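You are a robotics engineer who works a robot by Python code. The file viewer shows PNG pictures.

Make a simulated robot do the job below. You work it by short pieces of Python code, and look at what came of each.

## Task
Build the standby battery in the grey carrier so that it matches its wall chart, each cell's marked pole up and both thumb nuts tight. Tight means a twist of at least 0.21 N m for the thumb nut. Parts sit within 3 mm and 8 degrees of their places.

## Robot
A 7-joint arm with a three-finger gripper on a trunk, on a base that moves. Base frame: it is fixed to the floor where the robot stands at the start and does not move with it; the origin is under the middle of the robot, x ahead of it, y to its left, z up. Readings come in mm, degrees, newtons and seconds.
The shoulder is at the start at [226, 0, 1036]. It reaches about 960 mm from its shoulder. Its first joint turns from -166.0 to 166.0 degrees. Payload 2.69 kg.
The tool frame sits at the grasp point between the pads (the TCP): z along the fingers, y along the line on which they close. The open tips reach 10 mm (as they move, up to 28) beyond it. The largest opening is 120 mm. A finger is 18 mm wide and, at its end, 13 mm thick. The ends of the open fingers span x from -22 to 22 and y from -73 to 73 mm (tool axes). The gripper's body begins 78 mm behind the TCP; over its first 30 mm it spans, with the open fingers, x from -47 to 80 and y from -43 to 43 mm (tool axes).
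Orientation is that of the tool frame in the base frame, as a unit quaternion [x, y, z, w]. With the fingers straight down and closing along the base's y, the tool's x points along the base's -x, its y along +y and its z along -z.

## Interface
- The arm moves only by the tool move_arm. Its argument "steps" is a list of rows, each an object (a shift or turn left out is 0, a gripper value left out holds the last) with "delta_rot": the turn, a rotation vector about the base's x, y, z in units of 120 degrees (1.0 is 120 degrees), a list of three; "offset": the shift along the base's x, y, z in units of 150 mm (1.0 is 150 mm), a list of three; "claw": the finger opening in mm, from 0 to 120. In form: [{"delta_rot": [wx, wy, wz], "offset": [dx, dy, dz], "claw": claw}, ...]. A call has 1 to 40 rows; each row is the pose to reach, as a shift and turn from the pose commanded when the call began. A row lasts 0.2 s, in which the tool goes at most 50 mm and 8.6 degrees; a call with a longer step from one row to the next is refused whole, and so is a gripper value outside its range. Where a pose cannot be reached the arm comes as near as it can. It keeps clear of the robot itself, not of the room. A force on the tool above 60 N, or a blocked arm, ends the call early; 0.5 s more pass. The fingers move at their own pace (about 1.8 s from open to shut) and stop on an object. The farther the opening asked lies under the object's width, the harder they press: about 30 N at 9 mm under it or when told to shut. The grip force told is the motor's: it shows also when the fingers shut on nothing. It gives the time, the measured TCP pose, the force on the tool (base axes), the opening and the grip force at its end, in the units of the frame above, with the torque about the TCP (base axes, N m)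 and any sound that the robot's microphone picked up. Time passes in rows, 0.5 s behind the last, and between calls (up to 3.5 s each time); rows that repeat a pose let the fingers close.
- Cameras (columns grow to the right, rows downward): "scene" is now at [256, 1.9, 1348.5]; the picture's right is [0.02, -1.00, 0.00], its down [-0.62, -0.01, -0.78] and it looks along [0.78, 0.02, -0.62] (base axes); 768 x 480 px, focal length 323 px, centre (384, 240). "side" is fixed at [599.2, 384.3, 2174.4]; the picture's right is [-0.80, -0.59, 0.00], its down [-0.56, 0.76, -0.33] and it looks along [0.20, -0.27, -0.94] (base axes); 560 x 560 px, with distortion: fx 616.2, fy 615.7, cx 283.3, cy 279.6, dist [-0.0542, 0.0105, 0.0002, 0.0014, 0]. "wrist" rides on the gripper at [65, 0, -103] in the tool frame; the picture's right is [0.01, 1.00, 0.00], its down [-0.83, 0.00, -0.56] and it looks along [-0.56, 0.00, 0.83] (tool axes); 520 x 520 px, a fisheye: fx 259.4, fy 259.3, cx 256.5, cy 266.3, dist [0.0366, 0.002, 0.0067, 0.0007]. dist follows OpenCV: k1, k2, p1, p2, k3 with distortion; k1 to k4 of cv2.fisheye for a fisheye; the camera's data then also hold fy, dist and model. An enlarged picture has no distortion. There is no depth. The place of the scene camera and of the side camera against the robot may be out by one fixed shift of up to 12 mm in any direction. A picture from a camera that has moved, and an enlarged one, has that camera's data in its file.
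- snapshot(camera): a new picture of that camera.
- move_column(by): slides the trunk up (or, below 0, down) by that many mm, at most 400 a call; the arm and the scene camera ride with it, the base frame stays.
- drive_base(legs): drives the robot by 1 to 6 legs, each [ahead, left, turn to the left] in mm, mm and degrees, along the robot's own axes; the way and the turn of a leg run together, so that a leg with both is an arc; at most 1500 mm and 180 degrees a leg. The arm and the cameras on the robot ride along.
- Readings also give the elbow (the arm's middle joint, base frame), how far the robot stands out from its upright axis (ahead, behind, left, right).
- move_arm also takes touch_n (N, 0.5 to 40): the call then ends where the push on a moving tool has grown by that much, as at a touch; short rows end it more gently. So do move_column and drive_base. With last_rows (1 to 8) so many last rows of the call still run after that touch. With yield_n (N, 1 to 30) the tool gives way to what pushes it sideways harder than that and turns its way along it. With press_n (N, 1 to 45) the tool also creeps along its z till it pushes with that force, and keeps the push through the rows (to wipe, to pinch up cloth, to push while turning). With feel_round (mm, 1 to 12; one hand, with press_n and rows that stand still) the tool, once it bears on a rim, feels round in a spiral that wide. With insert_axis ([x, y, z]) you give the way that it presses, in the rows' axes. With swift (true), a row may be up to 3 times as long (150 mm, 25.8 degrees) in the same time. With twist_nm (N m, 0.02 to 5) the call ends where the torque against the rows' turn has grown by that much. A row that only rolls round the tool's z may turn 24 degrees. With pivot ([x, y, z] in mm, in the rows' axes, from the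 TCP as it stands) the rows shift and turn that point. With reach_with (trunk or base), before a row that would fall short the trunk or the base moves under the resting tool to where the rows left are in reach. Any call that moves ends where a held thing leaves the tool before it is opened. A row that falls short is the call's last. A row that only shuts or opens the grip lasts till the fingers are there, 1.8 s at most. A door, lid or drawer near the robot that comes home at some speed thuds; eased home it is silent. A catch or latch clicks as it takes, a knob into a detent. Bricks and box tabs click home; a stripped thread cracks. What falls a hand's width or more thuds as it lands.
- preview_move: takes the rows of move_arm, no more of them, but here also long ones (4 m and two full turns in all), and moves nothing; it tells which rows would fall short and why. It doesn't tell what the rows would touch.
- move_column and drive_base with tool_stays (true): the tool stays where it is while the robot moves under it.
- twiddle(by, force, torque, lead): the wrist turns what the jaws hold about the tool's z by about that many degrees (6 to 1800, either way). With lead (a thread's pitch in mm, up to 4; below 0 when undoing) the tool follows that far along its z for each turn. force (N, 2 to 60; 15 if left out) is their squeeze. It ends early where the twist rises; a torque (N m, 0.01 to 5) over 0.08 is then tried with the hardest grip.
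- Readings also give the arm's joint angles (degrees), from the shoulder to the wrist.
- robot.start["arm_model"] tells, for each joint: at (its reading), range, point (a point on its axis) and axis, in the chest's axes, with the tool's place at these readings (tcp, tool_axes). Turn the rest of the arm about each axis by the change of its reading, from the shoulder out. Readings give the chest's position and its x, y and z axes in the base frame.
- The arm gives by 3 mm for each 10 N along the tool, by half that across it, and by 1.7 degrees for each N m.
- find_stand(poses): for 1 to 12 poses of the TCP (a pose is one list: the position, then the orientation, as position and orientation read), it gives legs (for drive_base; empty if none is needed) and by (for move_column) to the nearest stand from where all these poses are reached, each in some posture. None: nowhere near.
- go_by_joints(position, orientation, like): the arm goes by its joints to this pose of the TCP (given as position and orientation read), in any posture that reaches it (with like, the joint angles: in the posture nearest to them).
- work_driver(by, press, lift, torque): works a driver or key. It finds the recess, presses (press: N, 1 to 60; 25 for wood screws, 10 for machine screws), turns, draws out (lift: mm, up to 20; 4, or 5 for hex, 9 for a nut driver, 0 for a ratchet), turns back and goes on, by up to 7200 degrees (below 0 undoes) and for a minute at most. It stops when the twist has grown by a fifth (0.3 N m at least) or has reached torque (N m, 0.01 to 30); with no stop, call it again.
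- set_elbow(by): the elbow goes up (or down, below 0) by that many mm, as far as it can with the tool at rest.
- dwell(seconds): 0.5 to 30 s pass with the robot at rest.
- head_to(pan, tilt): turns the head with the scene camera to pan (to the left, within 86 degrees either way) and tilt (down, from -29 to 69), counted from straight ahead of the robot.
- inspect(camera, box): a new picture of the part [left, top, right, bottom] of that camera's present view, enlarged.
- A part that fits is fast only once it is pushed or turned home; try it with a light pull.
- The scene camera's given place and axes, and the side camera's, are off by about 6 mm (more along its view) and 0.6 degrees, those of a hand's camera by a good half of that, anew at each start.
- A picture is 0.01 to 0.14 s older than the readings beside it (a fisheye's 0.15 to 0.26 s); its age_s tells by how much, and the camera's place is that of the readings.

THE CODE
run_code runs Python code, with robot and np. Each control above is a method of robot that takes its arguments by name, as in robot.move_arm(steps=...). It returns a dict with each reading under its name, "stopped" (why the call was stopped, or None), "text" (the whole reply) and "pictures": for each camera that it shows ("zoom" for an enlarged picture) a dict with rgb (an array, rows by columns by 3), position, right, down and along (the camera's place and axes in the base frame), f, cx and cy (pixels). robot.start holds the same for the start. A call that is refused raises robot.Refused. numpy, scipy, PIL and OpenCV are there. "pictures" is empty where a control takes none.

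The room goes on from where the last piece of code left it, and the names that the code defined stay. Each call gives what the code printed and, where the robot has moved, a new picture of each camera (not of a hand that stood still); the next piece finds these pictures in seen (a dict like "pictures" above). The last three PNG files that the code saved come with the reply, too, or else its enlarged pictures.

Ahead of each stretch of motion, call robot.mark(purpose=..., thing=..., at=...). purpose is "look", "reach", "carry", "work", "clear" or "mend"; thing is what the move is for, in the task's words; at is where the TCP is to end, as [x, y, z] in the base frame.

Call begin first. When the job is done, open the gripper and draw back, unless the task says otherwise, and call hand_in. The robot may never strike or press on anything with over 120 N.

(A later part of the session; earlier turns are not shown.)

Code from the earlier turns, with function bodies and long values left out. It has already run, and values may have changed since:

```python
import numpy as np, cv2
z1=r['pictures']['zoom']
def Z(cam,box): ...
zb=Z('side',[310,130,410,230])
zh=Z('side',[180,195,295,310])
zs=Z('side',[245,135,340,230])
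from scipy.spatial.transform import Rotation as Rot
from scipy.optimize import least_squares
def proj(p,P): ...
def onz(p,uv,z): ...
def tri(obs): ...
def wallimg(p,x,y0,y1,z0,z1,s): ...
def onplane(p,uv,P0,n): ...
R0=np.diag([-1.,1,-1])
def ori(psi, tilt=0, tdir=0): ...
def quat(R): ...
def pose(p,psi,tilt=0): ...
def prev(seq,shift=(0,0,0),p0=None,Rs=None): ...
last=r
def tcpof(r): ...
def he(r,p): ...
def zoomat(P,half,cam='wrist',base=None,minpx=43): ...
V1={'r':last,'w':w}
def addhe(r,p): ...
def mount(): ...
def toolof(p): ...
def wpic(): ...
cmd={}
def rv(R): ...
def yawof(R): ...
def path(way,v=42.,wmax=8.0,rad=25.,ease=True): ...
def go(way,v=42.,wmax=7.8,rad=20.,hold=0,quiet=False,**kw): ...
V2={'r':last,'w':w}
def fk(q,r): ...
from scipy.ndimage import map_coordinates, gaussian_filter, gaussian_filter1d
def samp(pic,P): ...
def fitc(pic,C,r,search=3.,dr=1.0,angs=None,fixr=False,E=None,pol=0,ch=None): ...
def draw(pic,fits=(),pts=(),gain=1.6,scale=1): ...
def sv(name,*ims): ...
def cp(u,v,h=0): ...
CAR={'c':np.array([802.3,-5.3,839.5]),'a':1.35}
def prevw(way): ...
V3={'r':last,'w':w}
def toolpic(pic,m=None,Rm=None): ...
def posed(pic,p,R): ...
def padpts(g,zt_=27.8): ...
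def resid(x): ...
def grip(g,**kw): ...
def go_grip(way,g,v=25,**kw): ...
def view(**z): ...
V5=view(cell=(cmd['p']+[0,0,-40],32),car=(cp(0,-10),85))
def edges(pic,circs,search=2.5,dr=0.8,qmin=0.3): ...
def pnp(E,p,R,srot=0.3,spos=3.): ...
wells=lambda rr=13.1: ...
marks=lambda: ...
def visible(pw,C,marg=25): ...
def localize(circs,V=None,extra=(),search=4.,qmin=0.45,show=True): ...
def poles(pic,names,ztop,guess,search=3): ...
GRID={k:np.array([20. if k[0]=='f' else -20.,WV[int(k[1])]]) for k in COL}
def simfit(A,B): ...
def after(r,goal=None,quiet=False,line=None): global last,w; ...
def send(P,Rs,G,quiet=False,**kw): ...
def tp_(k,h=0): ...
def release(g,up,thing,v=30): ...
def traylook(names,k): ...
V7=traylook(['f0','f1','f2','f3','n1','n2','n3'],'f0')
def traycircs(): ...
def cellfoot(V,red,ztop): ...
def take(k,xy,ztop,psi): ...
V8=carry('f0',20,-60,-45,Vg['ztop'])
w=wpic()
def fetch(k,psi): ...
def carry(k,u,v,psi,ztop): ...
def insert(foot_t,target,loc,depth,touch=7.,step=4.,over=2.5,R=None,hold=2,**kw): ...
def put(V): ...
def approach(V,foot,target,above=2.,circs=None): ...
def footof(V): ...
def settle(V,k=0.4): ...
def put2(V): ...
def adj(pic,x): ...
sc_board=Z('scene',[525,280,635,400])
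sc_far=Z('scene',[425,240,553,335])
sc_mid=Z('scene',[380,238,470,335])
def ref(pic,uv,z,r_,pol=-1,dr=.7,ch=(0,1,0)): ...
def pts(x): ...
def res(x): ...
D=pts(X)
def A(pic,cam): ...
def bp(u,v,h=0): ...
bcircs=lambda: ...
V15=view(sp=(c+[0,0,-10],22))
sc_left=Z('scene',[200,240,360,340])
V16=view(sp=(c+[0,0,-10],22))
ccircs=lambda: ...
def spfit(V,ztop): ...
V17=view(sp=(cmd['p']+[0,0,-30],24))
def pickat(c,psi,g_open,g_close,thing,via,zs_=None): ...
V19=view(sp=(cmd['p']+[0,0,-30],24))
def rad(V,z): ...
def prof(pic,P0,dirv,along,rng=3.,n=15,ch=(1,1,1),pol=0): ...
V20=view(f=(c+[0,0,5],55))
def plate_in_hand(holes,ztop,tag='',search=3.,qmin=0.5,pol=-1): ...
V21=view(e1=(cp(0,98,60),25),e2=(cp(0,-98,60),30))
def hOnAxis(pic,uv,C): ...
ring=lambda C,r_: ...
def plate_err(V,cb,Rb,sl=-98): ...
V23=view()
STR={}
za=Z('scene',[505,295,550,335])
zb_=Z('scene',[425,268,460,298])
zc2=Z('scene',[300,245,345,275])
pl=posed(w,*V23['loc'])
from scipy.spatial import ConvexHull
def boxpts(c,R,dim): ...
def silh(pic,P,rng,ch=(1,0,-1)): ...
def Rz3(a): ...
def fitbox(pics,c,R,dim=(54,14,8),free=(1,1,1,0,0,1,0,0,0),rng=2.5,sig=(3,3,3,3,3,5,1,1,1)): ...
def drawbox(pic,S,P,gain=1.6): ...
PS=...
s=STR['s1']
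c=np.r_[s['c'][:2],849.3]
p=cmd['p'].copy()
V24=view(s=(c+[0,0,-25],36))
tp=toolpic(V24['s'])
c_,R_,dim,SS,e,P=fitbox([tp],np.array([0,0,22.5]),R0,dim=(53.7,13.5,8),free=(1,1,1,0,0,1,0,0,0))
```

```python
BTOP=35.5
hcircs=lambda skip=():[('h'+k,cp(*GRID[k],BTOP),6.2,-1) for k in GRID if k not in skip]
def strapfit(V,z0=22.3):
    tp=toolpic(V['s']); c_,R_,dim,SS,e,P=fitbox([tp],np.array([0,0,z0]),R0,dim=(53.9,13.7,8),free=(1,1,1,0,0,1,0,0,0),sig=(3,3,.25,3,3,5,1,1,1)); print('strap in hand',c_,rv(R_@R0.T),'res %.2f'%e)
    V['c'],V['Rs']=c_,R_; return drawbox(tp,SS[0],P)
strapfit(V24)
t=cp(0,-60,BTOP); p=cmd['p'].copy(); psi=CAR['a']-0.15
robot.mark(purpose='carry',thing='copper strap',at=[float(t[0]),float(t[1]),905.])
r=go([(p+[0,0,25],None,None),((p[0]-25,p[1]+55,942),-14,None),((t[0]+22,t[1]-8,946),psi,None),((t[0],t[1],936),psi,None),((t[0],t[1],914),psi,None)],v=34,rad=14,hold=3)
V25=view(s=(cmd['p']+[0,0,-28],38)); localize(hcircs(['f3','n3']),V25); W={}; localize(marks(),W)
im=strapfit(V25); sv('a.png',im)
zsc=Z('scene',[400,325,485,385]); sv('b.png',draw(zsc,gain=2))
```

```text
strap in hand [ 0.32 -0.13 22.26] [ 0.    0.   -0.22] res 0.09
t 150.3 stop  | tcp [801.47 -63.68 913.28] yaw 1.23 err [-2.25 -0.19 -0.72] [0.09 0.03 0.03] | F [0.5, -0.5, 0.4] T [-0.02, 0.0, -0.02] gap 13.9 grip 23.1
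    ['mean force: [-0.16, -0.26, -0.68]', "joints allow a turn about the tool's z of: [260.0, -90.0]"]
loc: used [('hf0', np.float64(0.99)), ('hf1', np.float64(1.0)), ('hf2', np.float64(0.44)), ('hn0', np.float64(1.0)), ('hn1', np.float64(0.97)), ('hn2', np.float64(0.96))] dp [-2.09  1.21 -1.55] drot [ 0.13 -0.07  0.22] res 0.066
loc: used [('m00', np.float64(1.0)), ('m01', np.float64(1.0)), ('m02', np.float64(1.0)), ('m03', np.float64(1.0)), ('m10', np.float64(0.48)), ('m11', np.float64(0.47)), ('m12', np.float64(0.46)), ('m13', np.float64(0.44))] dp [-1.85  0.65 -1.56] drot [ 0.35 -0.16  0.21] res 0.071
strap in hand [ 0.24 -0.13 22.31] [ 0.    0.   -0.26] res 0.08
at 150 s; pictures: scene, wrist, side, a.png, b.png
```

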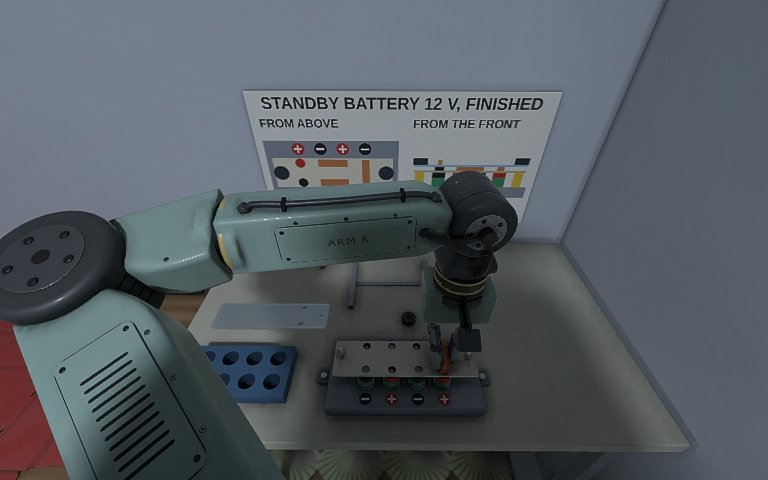

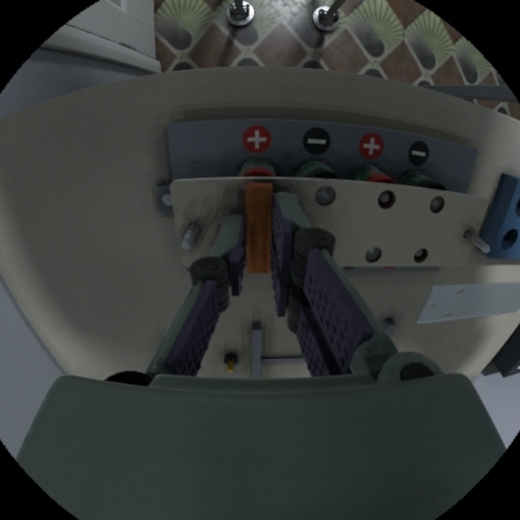

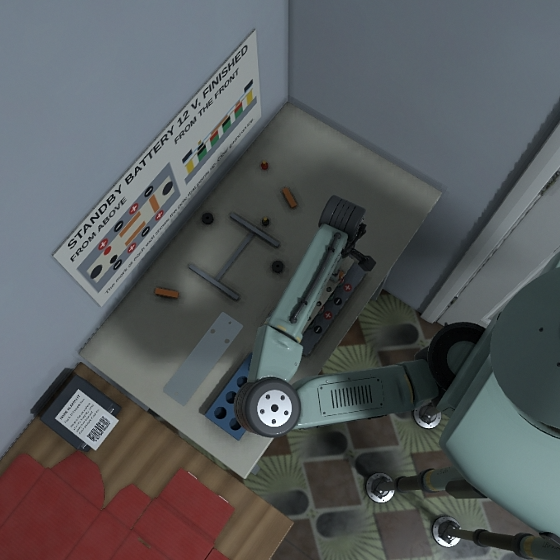

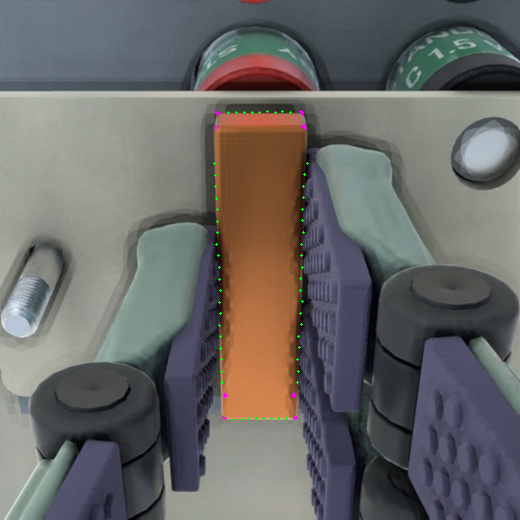

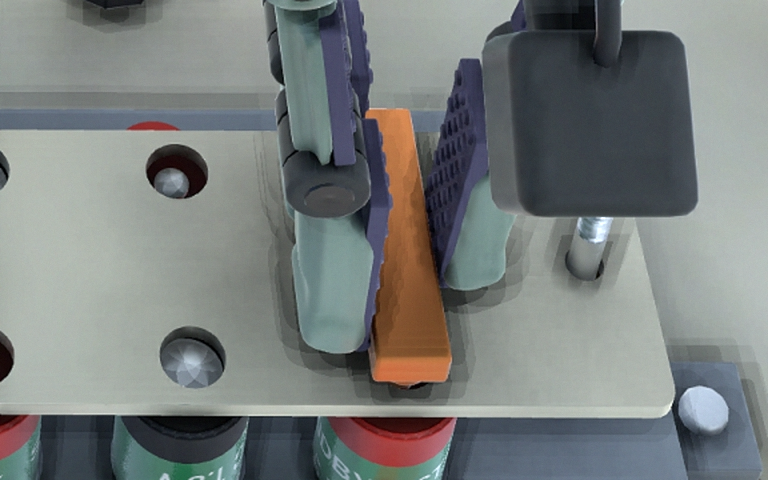

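```python
BOFF=np.array([0.3,-0.5,0])   # the board lies this far off the carrier's middle
def seat_small(V,foot,t,circs,depth=3.6,touch=3.5):
    """foot: lowest centre point in the tool frame; t: target on the board's top (board frame)"""
    def err():
        p_,R_=V['loc']; return t-(p_+R_@foot)
    def drift(): return (V['loc'][0]+BOFF-cmd['p'])*[1,1,0]
    d=err()+0.4*drift(); print('correction',err(),'->',d)
    if np.hypot(*drift()[:2])>1.0:
        p0=cmd['p'].copy(); q=p0+[d[0],d[1],d[2]+1.8]
        send([q+[0,0,.6],q,q,q],[cmd['R']]*4,[cmd['g']]*4)
        localize(circs,V); d=err()+0.3*drift(); print('left',err(),'->',d)
    p0=cmd['p']+[d[0],d[1],0]; h=-d[2]
    zs_=([h*.4] if h>2.5 else [])+[max(h-1.2,h*.3),h,h+1.2,h+2.4,h+depth]+[h+depth+1.0]*3
    P=[p0-[0,0,z] for z in zs_]
    r=send(P,[cmd['R']]*len(P),[cmd['g']]*len(P),touch_n=touch)
    W=view(s=(cmd['p']+[0,0,-25],38)); localize(circs,W); p_,R_=W['loc']; e=p_+R_@foot-t; print('foot vs hole top',e)
    if r['stopped']: cmd['p'][2]=p_[2]-0.2
    return e,W
foot=V25['c']+[0,0,11.5]
e,W=seat_small(V25,foot,cp(0,-60,BTOP),hcircs(['f3','n3']))
sv('a.png',strapfit(W)); zsc=Z('scene',[400,325,485,385]); sv('b.png',draw(zsc,gain=2))
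```

```text
correction [ 2.28 -1.14 -3.64] -> [ 1.57 -0.86 -3.64]
t 151.2 stop  | tcp [805.01 -64.04 911.76] yaw 1.20 err [-0.27  0.31 -0.4 ] [ 0.21 -0.01 -0.  ] | F [-0.4, -0.7, -0.2] T [-0.02, 0.02, 0.01] gap 13.9 grip 23.2
    ['mean force: [0.19, 0.04, -0.27]', "joints allow a turn about the tool's z of: [260.0, -90.0]"]
loc: used [('hf0', np.float64(0.99)), ('hf1', np.float64(1.0)), ('hf2', np.float64(0.57)), ('hn0', np.float64(1.0)), ('hn1', np.float64(0.96)), ('hn2', np.float64(0.96))] dp [-1.    0.52 -1.1 ] drot [ 0.29 -0.01  0.17] res 0.058
left [-0.33  0.31 -2.25] -> [-0.54  0.31 -2.25]
t 153.0 stop  | tcp [804.67 -64.77 906.18] yaw 1.16 err [-0.06 -0.74  0.88] [ 0.14  0.03 -0.04] | F [-0.3, -0.5, 0.6] T [0.03, 0.02, 0.05] gap 13.9 grip 23.2
    ['mean force: [-0.52, 0.34, 0.12]', "joints allow a turn about the tool's z of: [260.0, -90.0]"]
loc: used [('hf0', np.float64(1.0)), ('hf1', np.float64(1.0)), ('hf2', np.float64(0.48)), ('hn0', np.float64(1.0)), ('hn1', np.float64(0.97)), ('hn2', np.float64(0.94))] dp [-0.27  0.47  0.28] drot [0.06 0.09 0.18] res 0.064
foot vs hole top [ 0.46 -0.18 -3.22]
strap in hand [ 0.23 -0.13 22.31] [ 0.   0.  -0.2] res 0.07
at 153 s; pictures: scene, wrist, side, a.png, b.png
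```

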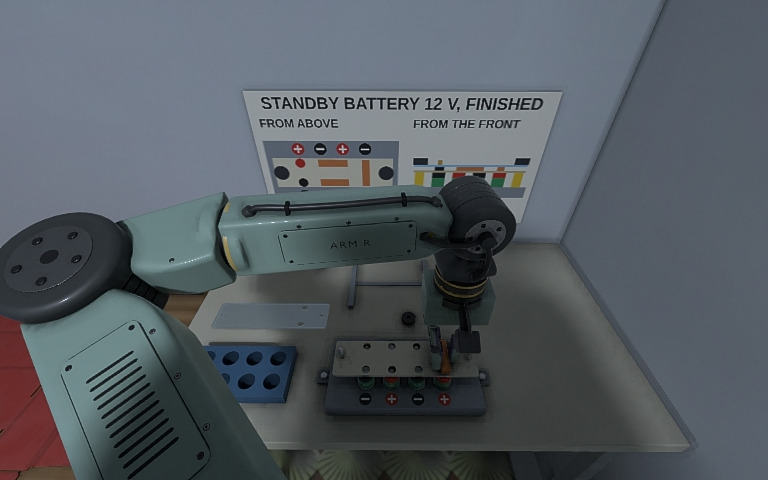

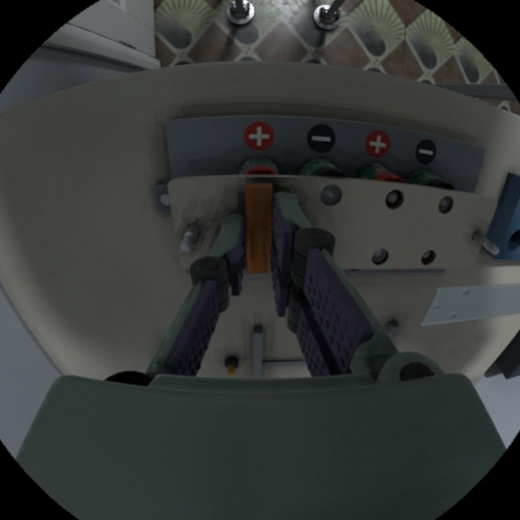

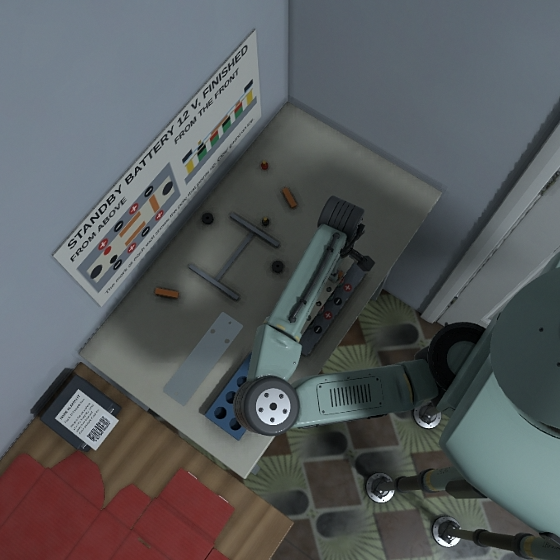

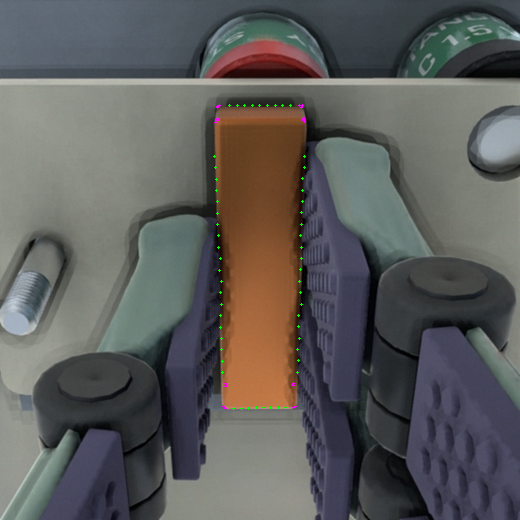

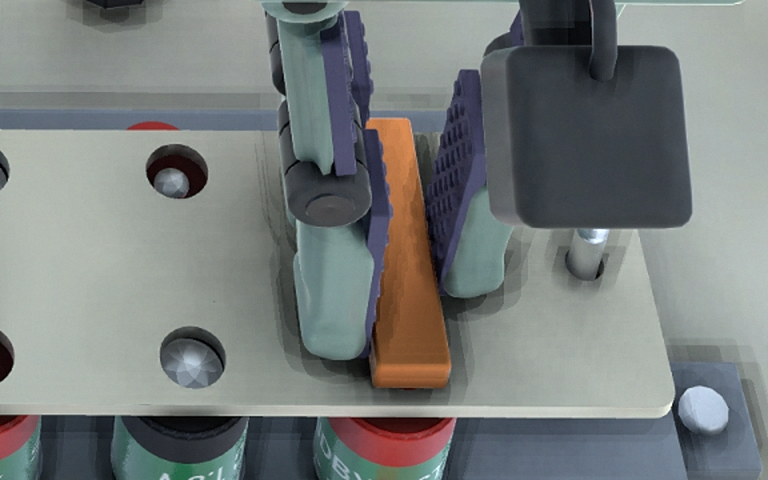

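```python
release(24,32,'copper strap')
s=STR['s2']; c=np.r_[s['c'][:2],849.3]; p=cmd['p'].copy()
r=pickat(c,s['a'],30,6,'copper strap',[((p[0]+10,p[1]-3,946),0,26),((c[0]-28,c[1]+14,930),s['a']+2,30)])
assert 12.5<r['finger_gap']<15
V26=view(s=(c+[0,0,-25],36)); strapfit(V26)
def carry_small(t,psi,zh,thing,zend,lead=(20,0)):
    p=cmd['p'].copy(); a=t+BOFF; d=(a-p)[:2]; d=d/np.linalg.norm(d); psi0=yawof(cmd['R'])
    robot.mark(purpose='carry',thing=thing,at=[float(t[0]),float(t[1]),zend])
    return go([(p+[0,0,25],None,None),((p[0]+d[0]*45,p[1]+d[1]*45,942),psi0+(psi-psi0)*.25,None),((a[0]-d[0]*20,a[1]-d[1]*20,946),psi,None),((a[0],a[1],936),psi,None),((a[0],a[1],zh),psi,None)],v=34,rad=14,hold=3)
t=cp(20,0,BTOP); psi=CAR['a']-90-0.55
r=carry_small(t,psi,914.5,'copper strap',905.)
V27=view(s=(cmd['p']+[0,0,-28],38)); HC=hcircs(['f3','n3','f1','f2']); localize(HC,V27); W={}; localize(marks(),W)
sv('a.png',strapfit(V27)); zsc=Z('scene',[365,325,485,395]); sv('b.png',draw(zsc,gain=2))
```

```text
t 158.0 stop  | tcp [1000.83 -177.34  848.93] yaw -27.16 err [-1.12 -0.67 -0.37] [ 0.12 -0.13  0.21] | F [0.0, 0.2, 0.4] T [0.01, -0.02, -0.01] gap 14.0 grip 24.3
    ['mean force: [-0.05, -0.08, 0.23]', "joints allow a turn about the tool's z of: [210.0, -130.0]"]
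strap in hand [-0.48 -0.12 21.79] [ 0.    0.   -0.42] res 0.09
t 161.1 stop  | tcp [822.55  -1.61 914.59] yaw -88.98 err [-0.04  1.92  0.09] [0.1  0.02 0.22] | F [0.0, 0.3, -0.3] T [-0.01, -0.02, 0.03] gap 14.0 grip 24.1
    ['mean force: [0.1, -0.42, -0.75]', "joints allow a turn about the tool's z of: [160.0, -140.0]"]
loc: used [('hf0', np.float64(1.0)), ('hn0', np.float64(1.0)), ('hn1', np.float64(0.93)), ('hn2', np.float64(0.82))] dp [-2.16  1.3   1.45] drot [-0.07 -3.19  0.42] res 0.031
loc: used [('m00', np.float64(0.69)), ('m01', np.float64(0.7)), ('m02', np.float64(0.7)), ('m03', np.float64(0.7)), ('m10', np.float64(1.0)), ('m11', np.float64(1.0)), ('m12', np.float64(0.38)), ('m13', np.float64(0.47))] dp [ 0.73  0.5  -0.5 ] drot [0.1  0.19 0.37] res 0.064
strap in hand [ 1.59 -0.19 18.92] [ 0.    0.   -0.19] res 0.06
at 161 s; pictures: scene, wrist, side, a.png, b.png
```

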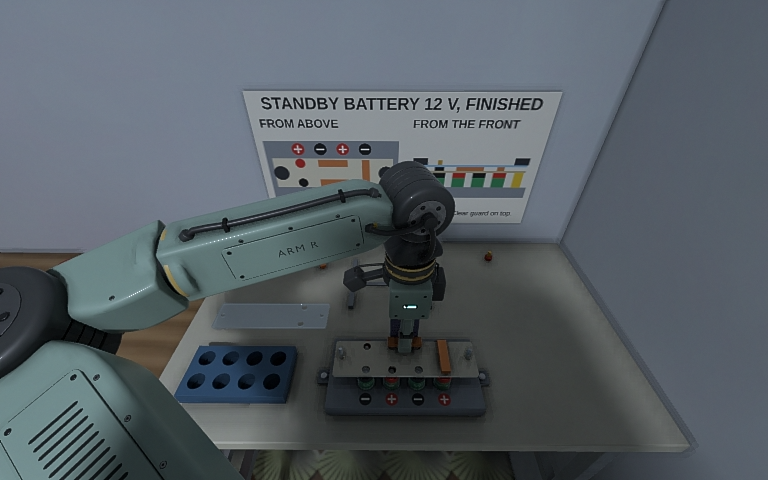

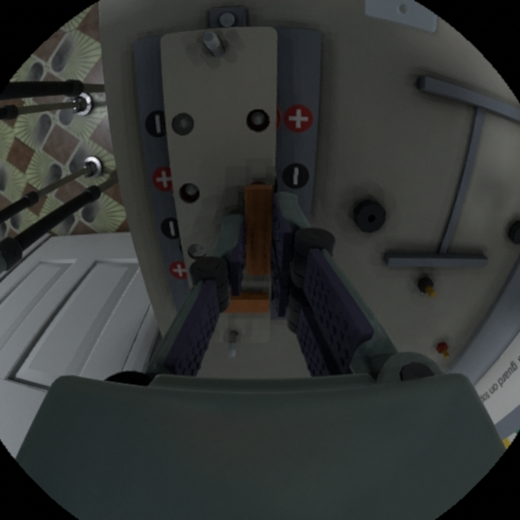

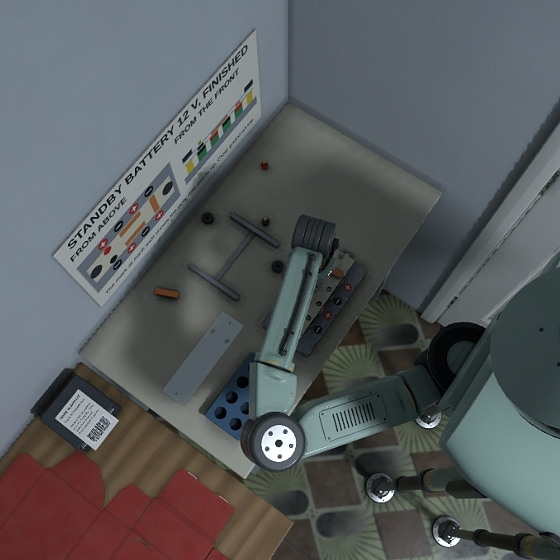

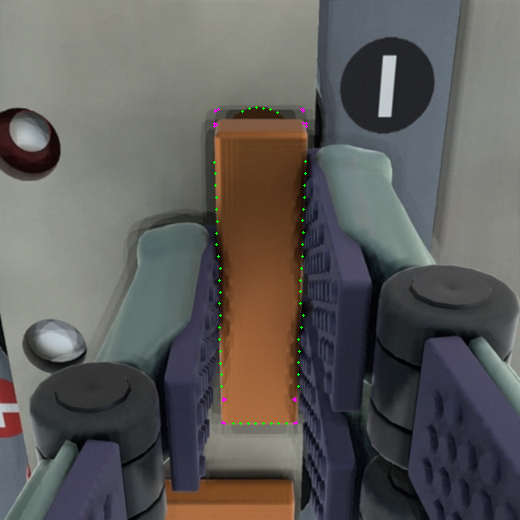

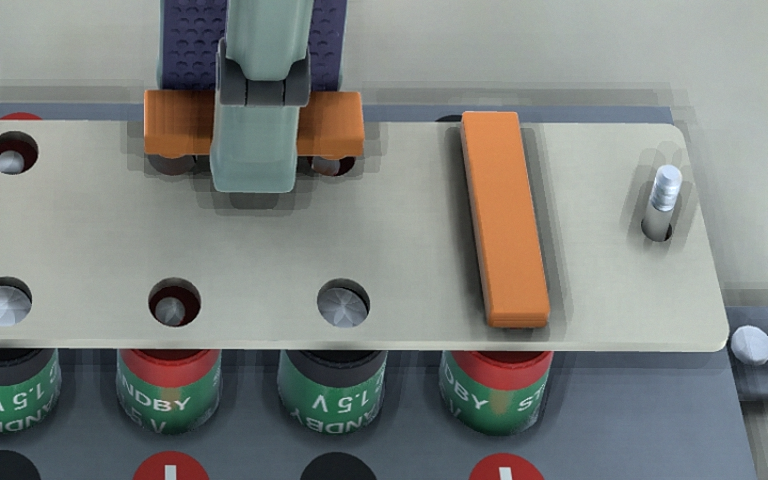

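```python
def boardoff(V,keys):
    pw=posed(w,*V['loc']); out=[]
    for k in keys:
        C=cp(*GRID[k],BTOP)
        if not visible(pw,C): continue
        f=fitc(posed(zoomat(C,12,base=pw),*V['loc']),C+BOFF,6.2,search=1.2,dr=.5,fixr=True,pol=-1,ch=[0,1,0])
        if f is not None and f['q']>0.7: out.append(f['c']-C); print(' ',k,f['c']-C,round(f['q'],2))
    return np.mean(out,0) if out else BOFF
def seat_small(V,foot,t,depth=3.5,touch=3.5):
    """foot: lowest centre point in the tool frame; t: target on the board's top"""
    def err():
        p_,R_=V['loc']; return t-(p_+R_@foot)
    def drift(): return (V['loc'][0]-cmd['p'])*[1,1,0]
    d=err()+0.6*drift(); print('correction',err(),'->',d)
    if np.hypot(*drift()[:2])>1.3:
        p0=cmd['p'].copy(); q=p0+[d[0],d[1],d[2]+1.8]
        send([q+[0,0,.6],q,q,q],[cmd['R']]*4,[cmd['g']]*4)
        localize(marks(),V); d=err()+0.5*drift(); print('left',err(),'->',d)
    p0=cmd['p']+[d[0],d[1],0]; h=-d[2]+0.7*(cmd['p'][2]-V['loc'][0][2])
    zs_=([h*.4] if h>2.5 else [])+[max(h-1.2,h*.3),h,h+1.2,h+2.4,h+depth]+[h+depth+0.8]*3
    P=[p0-[0,0,z] for z in zs_]
    r=send(P,[cmd['R']]*len(P),[cmd['g']]*len(P),touch_n=touch)
    W=view(s=(cmd['p']+[0,0,-25],38)); localize(marks(),W); p_,R_=W['loc']; e=p_+R_@foot-t; print('foot vs hole top',e)
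    if r['stopped']: cmd['p'][2]=p_[2]-0.2
    return e,W
localize(marks(),V27); BOFF=boardoff(V27,['f0','n0','n1','n2']); print(BOFF)
print('yaw of strap vs board',yawof(V27['loc'][1])+0.3+90-CAR['a'])
e,W=seat_small(V27,V26['c']+[0,0,11.5],cp(20,0,BTOP)+BOFF)
sv('a.png',strapfit(W)); zsc=Z('scene',[365,325,485,395]); sv('b.png',draw(zsc,gain=2))
```

```text
loc: used [('m00', np.float64(0.69)), ('m01', np.float64(0.69)), ('m02', np.float64(0.71)), ('m03', np.float64(0.7)), ('m10', np.float64(1.0)), ('m11', np.float64(1.0)), ('m12', np.float64(0.4)), ('m13', np.float64(0.47))] dp [ 0.72  0.5  -0.5 ] drot [0.1  0.18 0.37] res 0.063
  f0 [ 0.52 -0.57  0.  ] 1.0
  n0 [ 0.44 -0.71  0.  ] 1.0
  n1 [ 0.39 -0.8   0.  ] 0.92
  n2 [ 0.36 -0.77  0.  ] 0.81
[ 0.43 -0.71  0.  ]
yaw of strap vs board 0.11715315282925465
correction [-0.37 -0.29 -5.71] -> [ 0.06  0.02 -5.71]
t 163.1 stop  | tcp [823.2   -3.99 905.09] yaw -89.02 err [ 0.55 -0.48  0.95] [0.11 0.06 0.18] | F [0.3, 0.8, 0.5] T [-0.02, 0.0, 0.02] gap 14.0 grip 24.0
    ['mean force: [0.54, -0.04, 0.31]', "joints allow a turn about the tool's z of: [150.0, -150.0]"]
loc: used [('m00', np.float64(0.67)), ('m01', np.float64(0.68)), ('m02', np.float64(0.69)), ('m03', np.float64(0.69)), ('m10', np.float64(1.0)), ('m11', np.float64(1.0)), ('m12', np.float64(0.34)), ('m13', np.float64(0.46))] dp [ 0.91 -0.46  0.42] drot [0.14 0.39 0.38] res 0.066
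foot vs hole top [ 0.5  -0.63 -3.73]
strap in hand [-0.41 -0.1  21.59] [ 0.  0. -0.] res 0.08
at 163 s; pictures: scene, wrist, side, a.png, b.png
```

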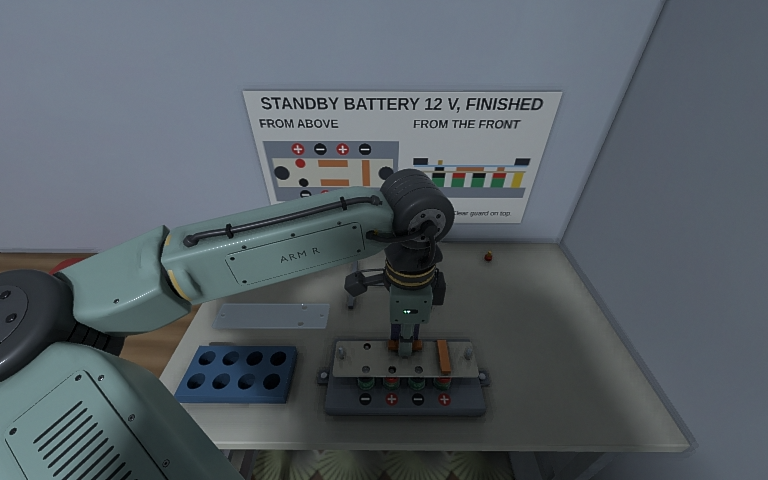

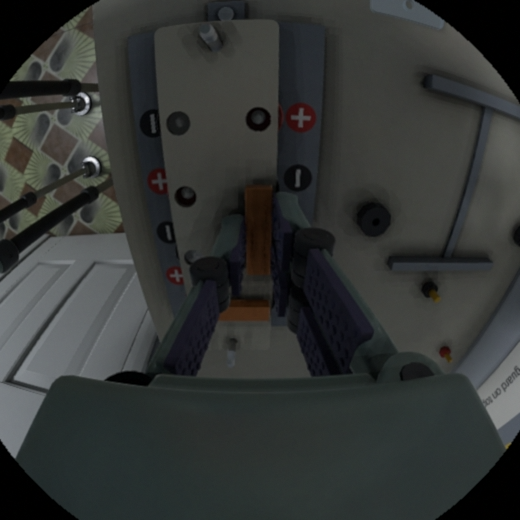

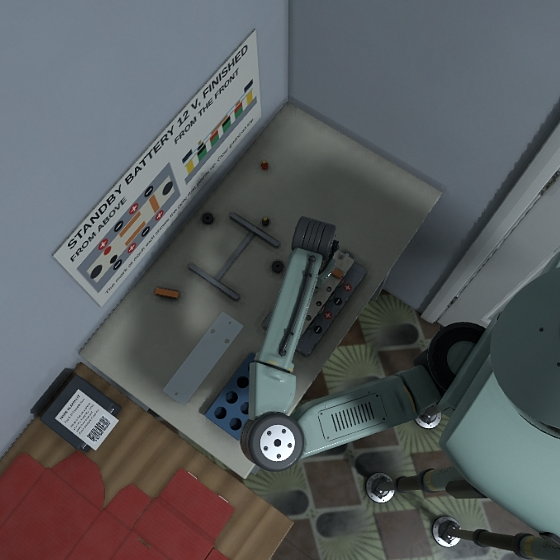

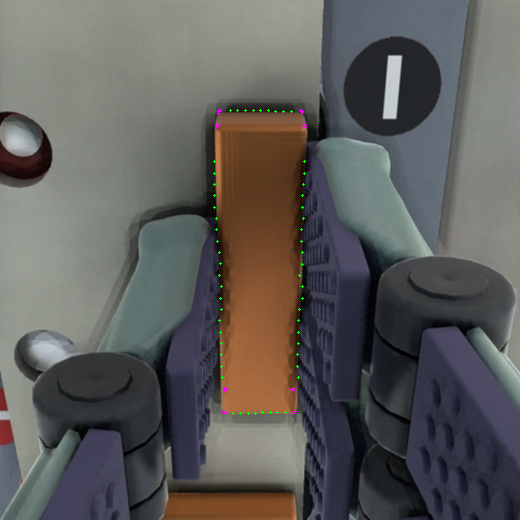

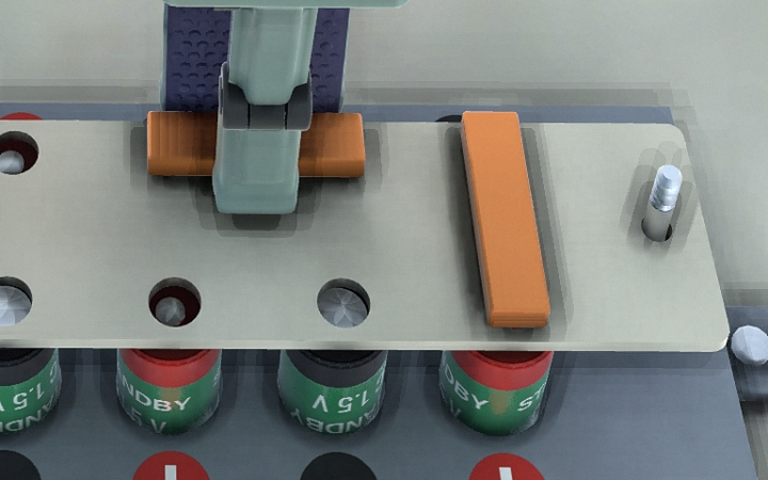

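```python
release(24,32,'copper strap')
s=STR['s3']; c=np.array([1084.7,185.3,849.3]); p=cmd['p'].copy()
r=pickat(c,s['a'],30,6,'copper strap',[((p[0]+12,p[1]+6,946),-86,26),((c[0]-28,c[1]-16,930),s['a']-2,30)])
print(r['stands out'],r['joint angles'])
assert 12.5<r['finger_gap']<15
V28=view(s=(c+[0,0,-25],36)); im0=strapfit(V28)
t=cp(-20,0,BTOP); psi=CAR['a']-90-0.6
p=cmd['p'].copy(); a=t+BOFF
robot.mark(purpose='carry',thing='copper strap',at=[float(t[0]),float(t[1]),905.])
r=go([(p+[0,0,25],None,None),((p[0]-50,p[1]-35,945),12,None),((a[0]+20,a[1]+10,948),psi,None),((a[0],a[1],938),psi,None),((a[0],a[1],914),psi,None)],v=34,rad=14,hold=3)
V29=view(s=(cmd['p']+[0,0,-28],38)); localize(marks(),V29); BOFF=boardoff(V29,['f0','n0']); print(BOFF)
sv('a.png',im0,strapfit(V29)); zsc=Z('scene',[365,325,485,395]); sv('b.png',draw(zsc,gain=2))
```

```text
t 170.4 stop  | tcp [1085.03  185.21  848.69] yaw 24.50 err [ 0.33 -0.09 -0.61] [-0.03  0.1   0.08] | F [-0.1, -0.2, -0.6] T [0.03, 0.0, 0.01] gap 14.3 grip 24.0
    ['mean force: [-0.04, 0.16, 0.0]', "joints allow a turn about the tool's z of: [210.0, -130.0]"]
[875.0, 306.0, 323.0, 306.0] [-51.0, 99.7, 95.4, 72.3, -100.9, -88.0, -44.9]
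strap in hand [-0.31 -0.06 22.58] [0.   0.   0.15] res 0.08
t 174.9 stop  | tcp [784.31  -5.07 914.8 ] yaw -88.84 err [ 1.57 -0.38  0.8 ] [-0.17 -0.11  0.41] | F [0.9, -0.2, 0.1] T [0.0, 0.06, 0.01] gap 14.3 grip 24.1
    ['mean force: [0.1, 0.06, -0.69]', "joints allow a turn about the tool's z of: [160.0, -110.0]"]
loc: used [('m00', np.float64(1.0)), ('m01', np.float64(1.0)), ('m02', np.float64(0.56)), ('m03', np.float64(0.47)), ('m10', np.float64(0.69)), ('m11', np.float64(0.68)), ('m12', np.float64(0.7)), ('m13', np.float64(0.58))] dp [ 0.29 -0.26  0.73] drot [-0.27 -0.09  0.65] res 0.053
  f0 [ 0.04 -0.66  0.  ] 0.89
  n0 [-0.03 -0.48  0.  ] 1.0
[ 0.   -0.57  0.  ]
strap in hand [ 2.1  -0.18 19.33] [ 0.   0.  -0.4] res 0.07
at 175 s; pictures: scene, wrist, side, a.png, b.png
```

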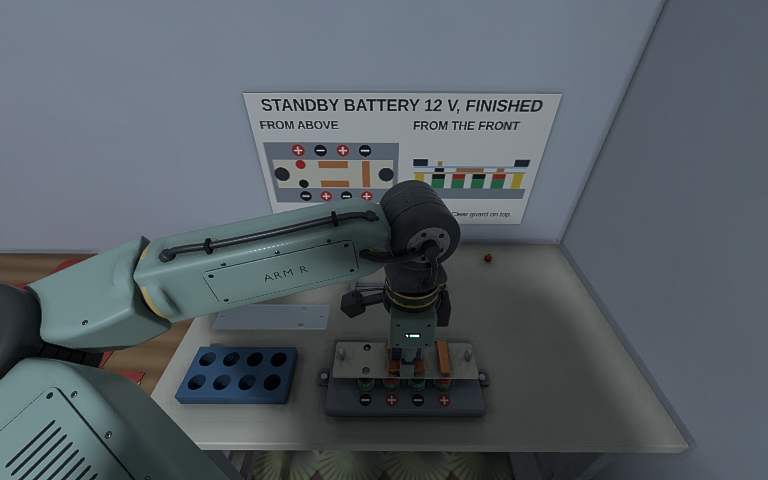

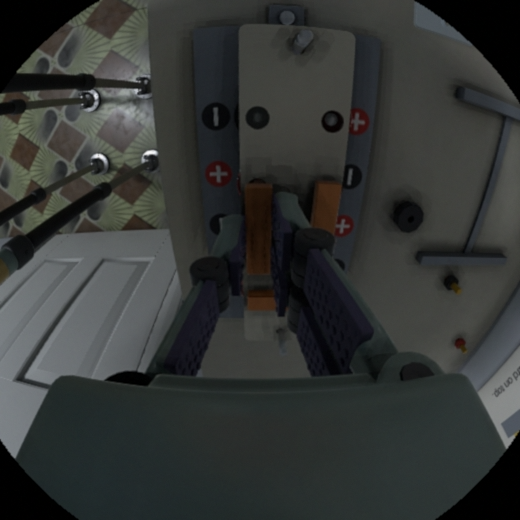

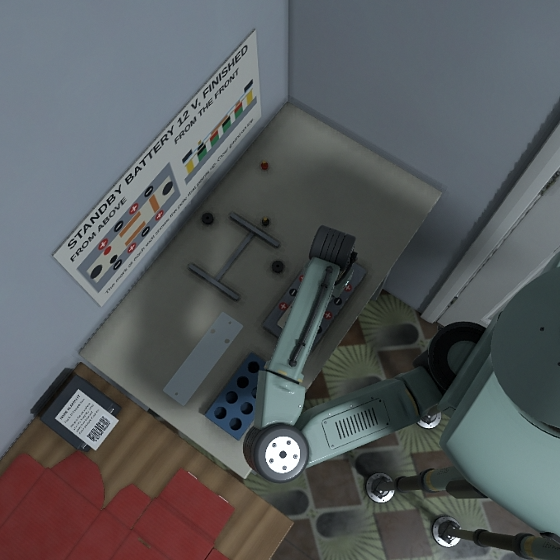

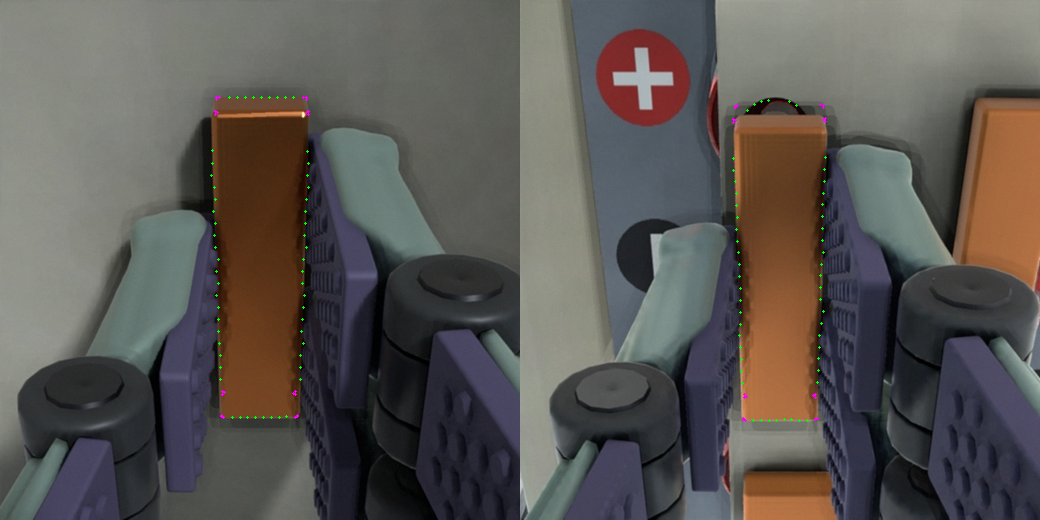

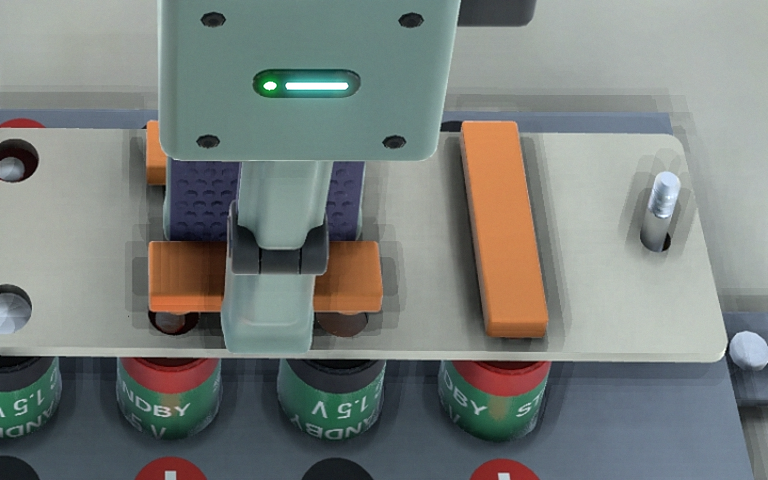

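```python
BOFF=np.array([0.1,-0.6,0])
e,W=seat_small(V29,V28['c']+[0,0,11.5],cp(-20,0,BTOP)+BOFF)
sv('a.png',strapfit(W)); zsc=Z('scene',[365,325,485,395]); sv('b.png',draw(zsc,gain=2)); print(zsc['position'],last['trunk travel left (down, up)'],last['chest position'])
```

```text
correction [-0.62  0.85 -5.65] -> [-0.44  0.69 -5.65]
t 176.9 stop  | tcp [783.25  -3.87 905.58] yaw -88.84 err [0.96 0.12 1.02] [-0.23 -0.05  0.41] | F [-0.4, -0.5, -0.6] T [-0.03, 0.03, -0.01] gap 14.3 grip 23.4
    ['mean force: [0.05, -0.03, -0.25]', "joints allow a turn about the tool's z of: [160.0, -120.0]"]
loc: used [('m00', np.float64(1.0)), ('m01', np.float64(1.0)), ('m02', np.float64(0.66)), ('m03', np.float64(0.41)), ('m10', np.float64(0.63)), ('m11', np.float64(0.66)), ('m12', np.float64(0.69)), ('m13', np.float64(0.56))] dp [ 0.51 -0.02  0.84] drot [-0.29 -0.11  0.67] res 0.051
foot vs hole top [ 0.41  0.08 -3.68]
strap in hand [ 0.02 -0.1  22.05] [ 0.    0.   -0.11] res 0.07
[ 517.2   23.3 1349.7] [-612.0, 1.0] [387.3, 19.9, 1036.3]
at 177 s; pictures: scene, wrist, side, a.png, b.png
```

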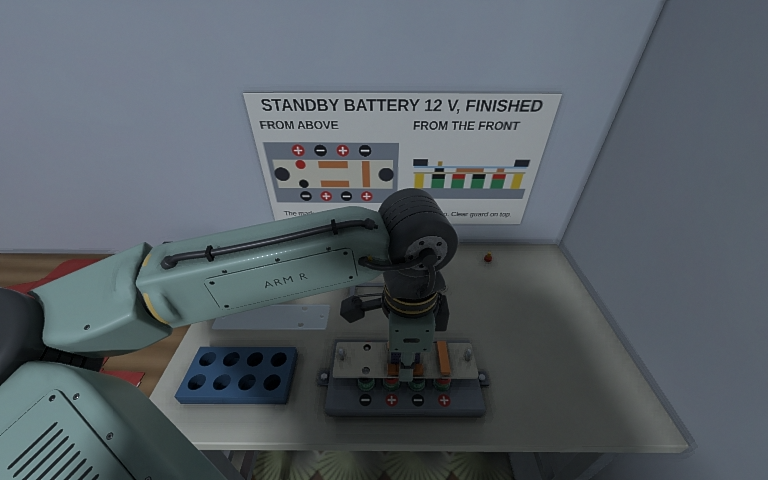

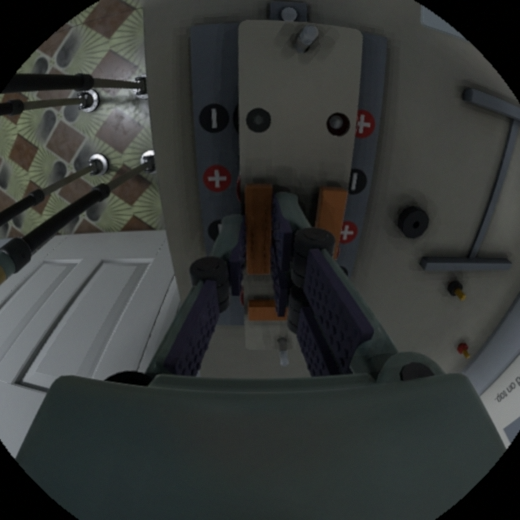

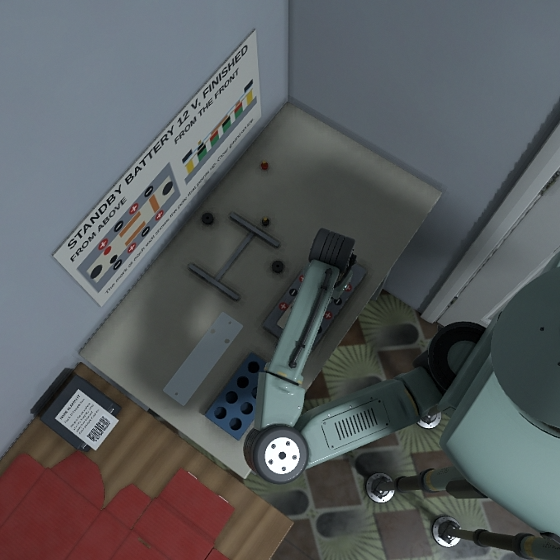

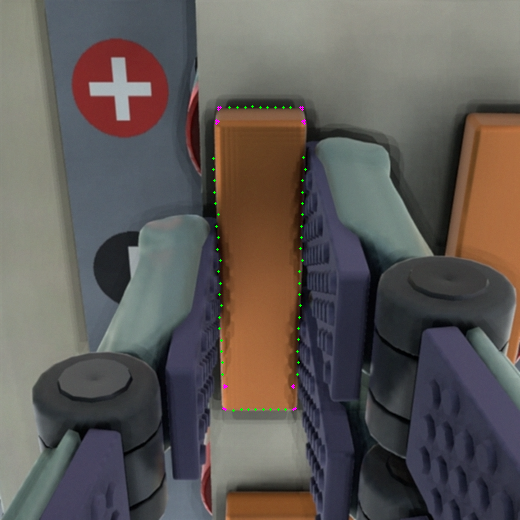

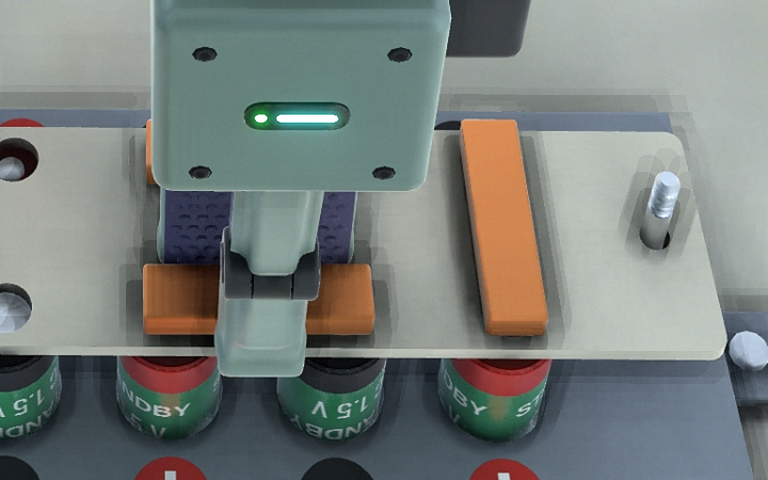

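```python
q=posed(V15['red'],*V15['loc'])
X1,e1=tri([(q,(275,314)),(A(sc_far,'scene'),(387,64)),(A(zs,'side'),(114,161))]); print('red top',X1,e1)
for z in (839,840,841):
    f=fitc(q,onz(q,(275,314),z)[0],3.9,search=.5,dr=.5,angs=np.arange(-60,100,4),pol=1,ch=[1,1,-2]); print(z,f['c'],f['r'],f['q'])
for z in (819,820,827,828):
    f=fitc(q,np.r_[X1[:2],z],9,search=1.5,dr=.5,angs=np.arange(130,280,3) if z<825 else np.r_[np.arange(55,100,3),np.arange(-70,-25,3)],pol=1,ch=[1,-1,0],fixr=True); print(z,f['c'],f['r'],f['q'])
qm=A(sc_mid,'scene')
print('H bar right edge',tri([(qm,(420,340)),(A(zh,'side'),(484,238))]),tri([(qm,(389,111)),(A(zh,'side'),(252,86))]))
print(prevw([((783,-4,945),-89),((1009.7,-91.4,900),-108),((1009.7,-91.4,850),-108),((781,56,945),-89),((1104.5,-212,900),0),((1104.5,-212,850),0),((821,57,945),0)]))
```

```text
red top [1104.13 -212.1   839.83] [0.1, 0.1, 0.1]
839 [1104.8  -211.71  839.  ] 3.667962837496823 1.0
840 [1104.08 -211.98  840.  ] 3.666338213864157 1.0
841 [1103.42 -212.22  841.  ] 3.624538155300047 1.0
819 [1104.42 -211.8   819.  ] 9 1.0
820 [1103.88 -212.    820.  ] 9 1.0
827 [1103.14 -212.24  827.  ] 9 1.0
828 [1102.41 -212.51  828.  ] 9 1.0
H bar right edge (array([948.81, -64.62, 826.2 ]), [0.3, 0.3]) (array([1090.48,  -63.01,  823.76]), [0.1, 0.1])
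every row is in reach
at 177 s; pictures: scene, wrist, side
```

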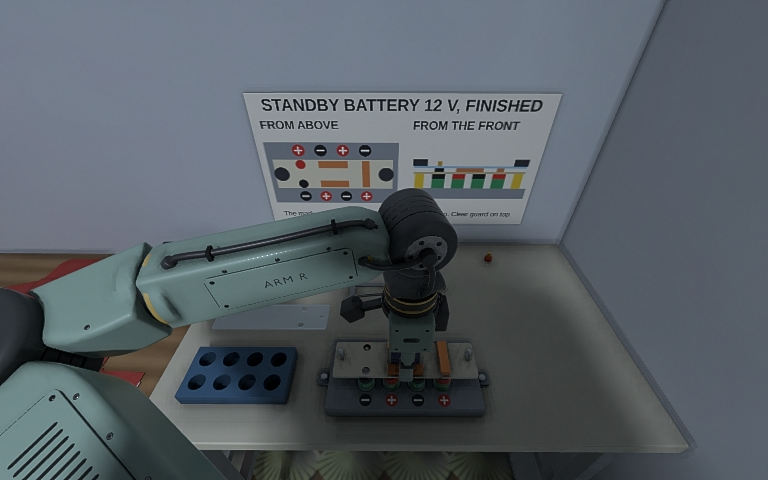

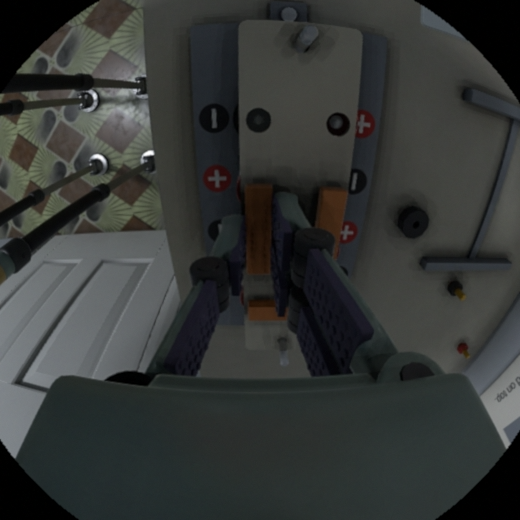

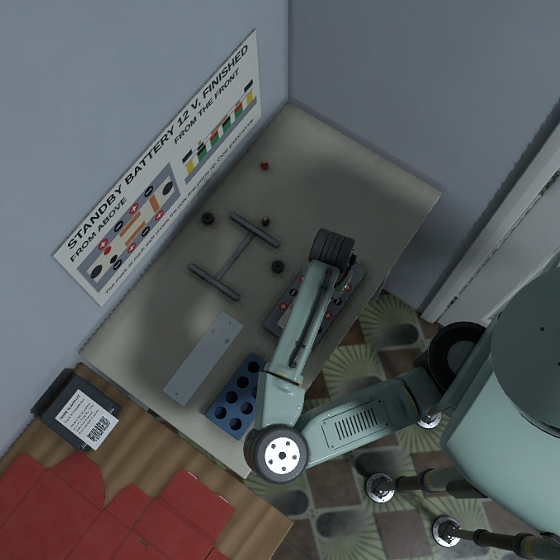

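```python
release(23,32,'copper strap')
def termfit(V,red,z0=10.0):
    tp=toolpic(V['s'])
    ft=fitc(tp,(0,0.4,z0+.2),3.95,search=2.5,dr=.5,angs=np.arange(100,260,4),pol=1,ch=[1,1,-2] if not red else [0,1,-1],fixr=True)
    fb=fitc(tp,(ft['c'][0],ft['c'][1],z0+20.3),9,search=1.5,dr=.5,angs=np.arange(-60,60,3),pol=1 if red else -1,ch=[1,-1,0] if red else [1,1,1],fixr=True)
    print(' post',ft['c'],round(ft['q'],2),' collar foot',fb['c'],round(fb['q'],2)); V['fits']=(ft,fb)
    return draw(tp,V['fits'],gain=2)
c=np.array([1009.7,-91.4,849.6]); p=cmd['p'].copy()
r=pickat(c,-108,29,10,'black terminal',[((p[0]+12,p[1]-4,946),-90,25),((c[0]-28,c[1]+10,932),-107,29)])
V30=view(s=(c+[0,0,-20],22)); localize(marks(),V30); sv('a.png',termfit(V30,False))
```

```text
t 182.1 stop  | tcp [1009.36  -92.07  850.12] yaw -107.83 err [-0.34 -0.67  0.52] [0.13 0.21 0.17] | F [0.0, 0.5, -0.7] T [0.02, 0.01, 0.0] gap 17.2 grip 18.0
    ['mean force: [0.08, 0.17, -0.01]', "joints allow a turn about the tool's z of: [120.0, -230.0]"]
loc: used [('m13', np.float64(1.0))] dp [-0.39 -1.    0.64] drot [-0.15 -0.03  0.03] res 0.011
 post [ 0.33  0.43 10.2 ] 1.0  collar foot [ 1.34 -0.61 30.3 ] 0.78
at 182 s; pictures: scene, wrist, side, a.png
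```

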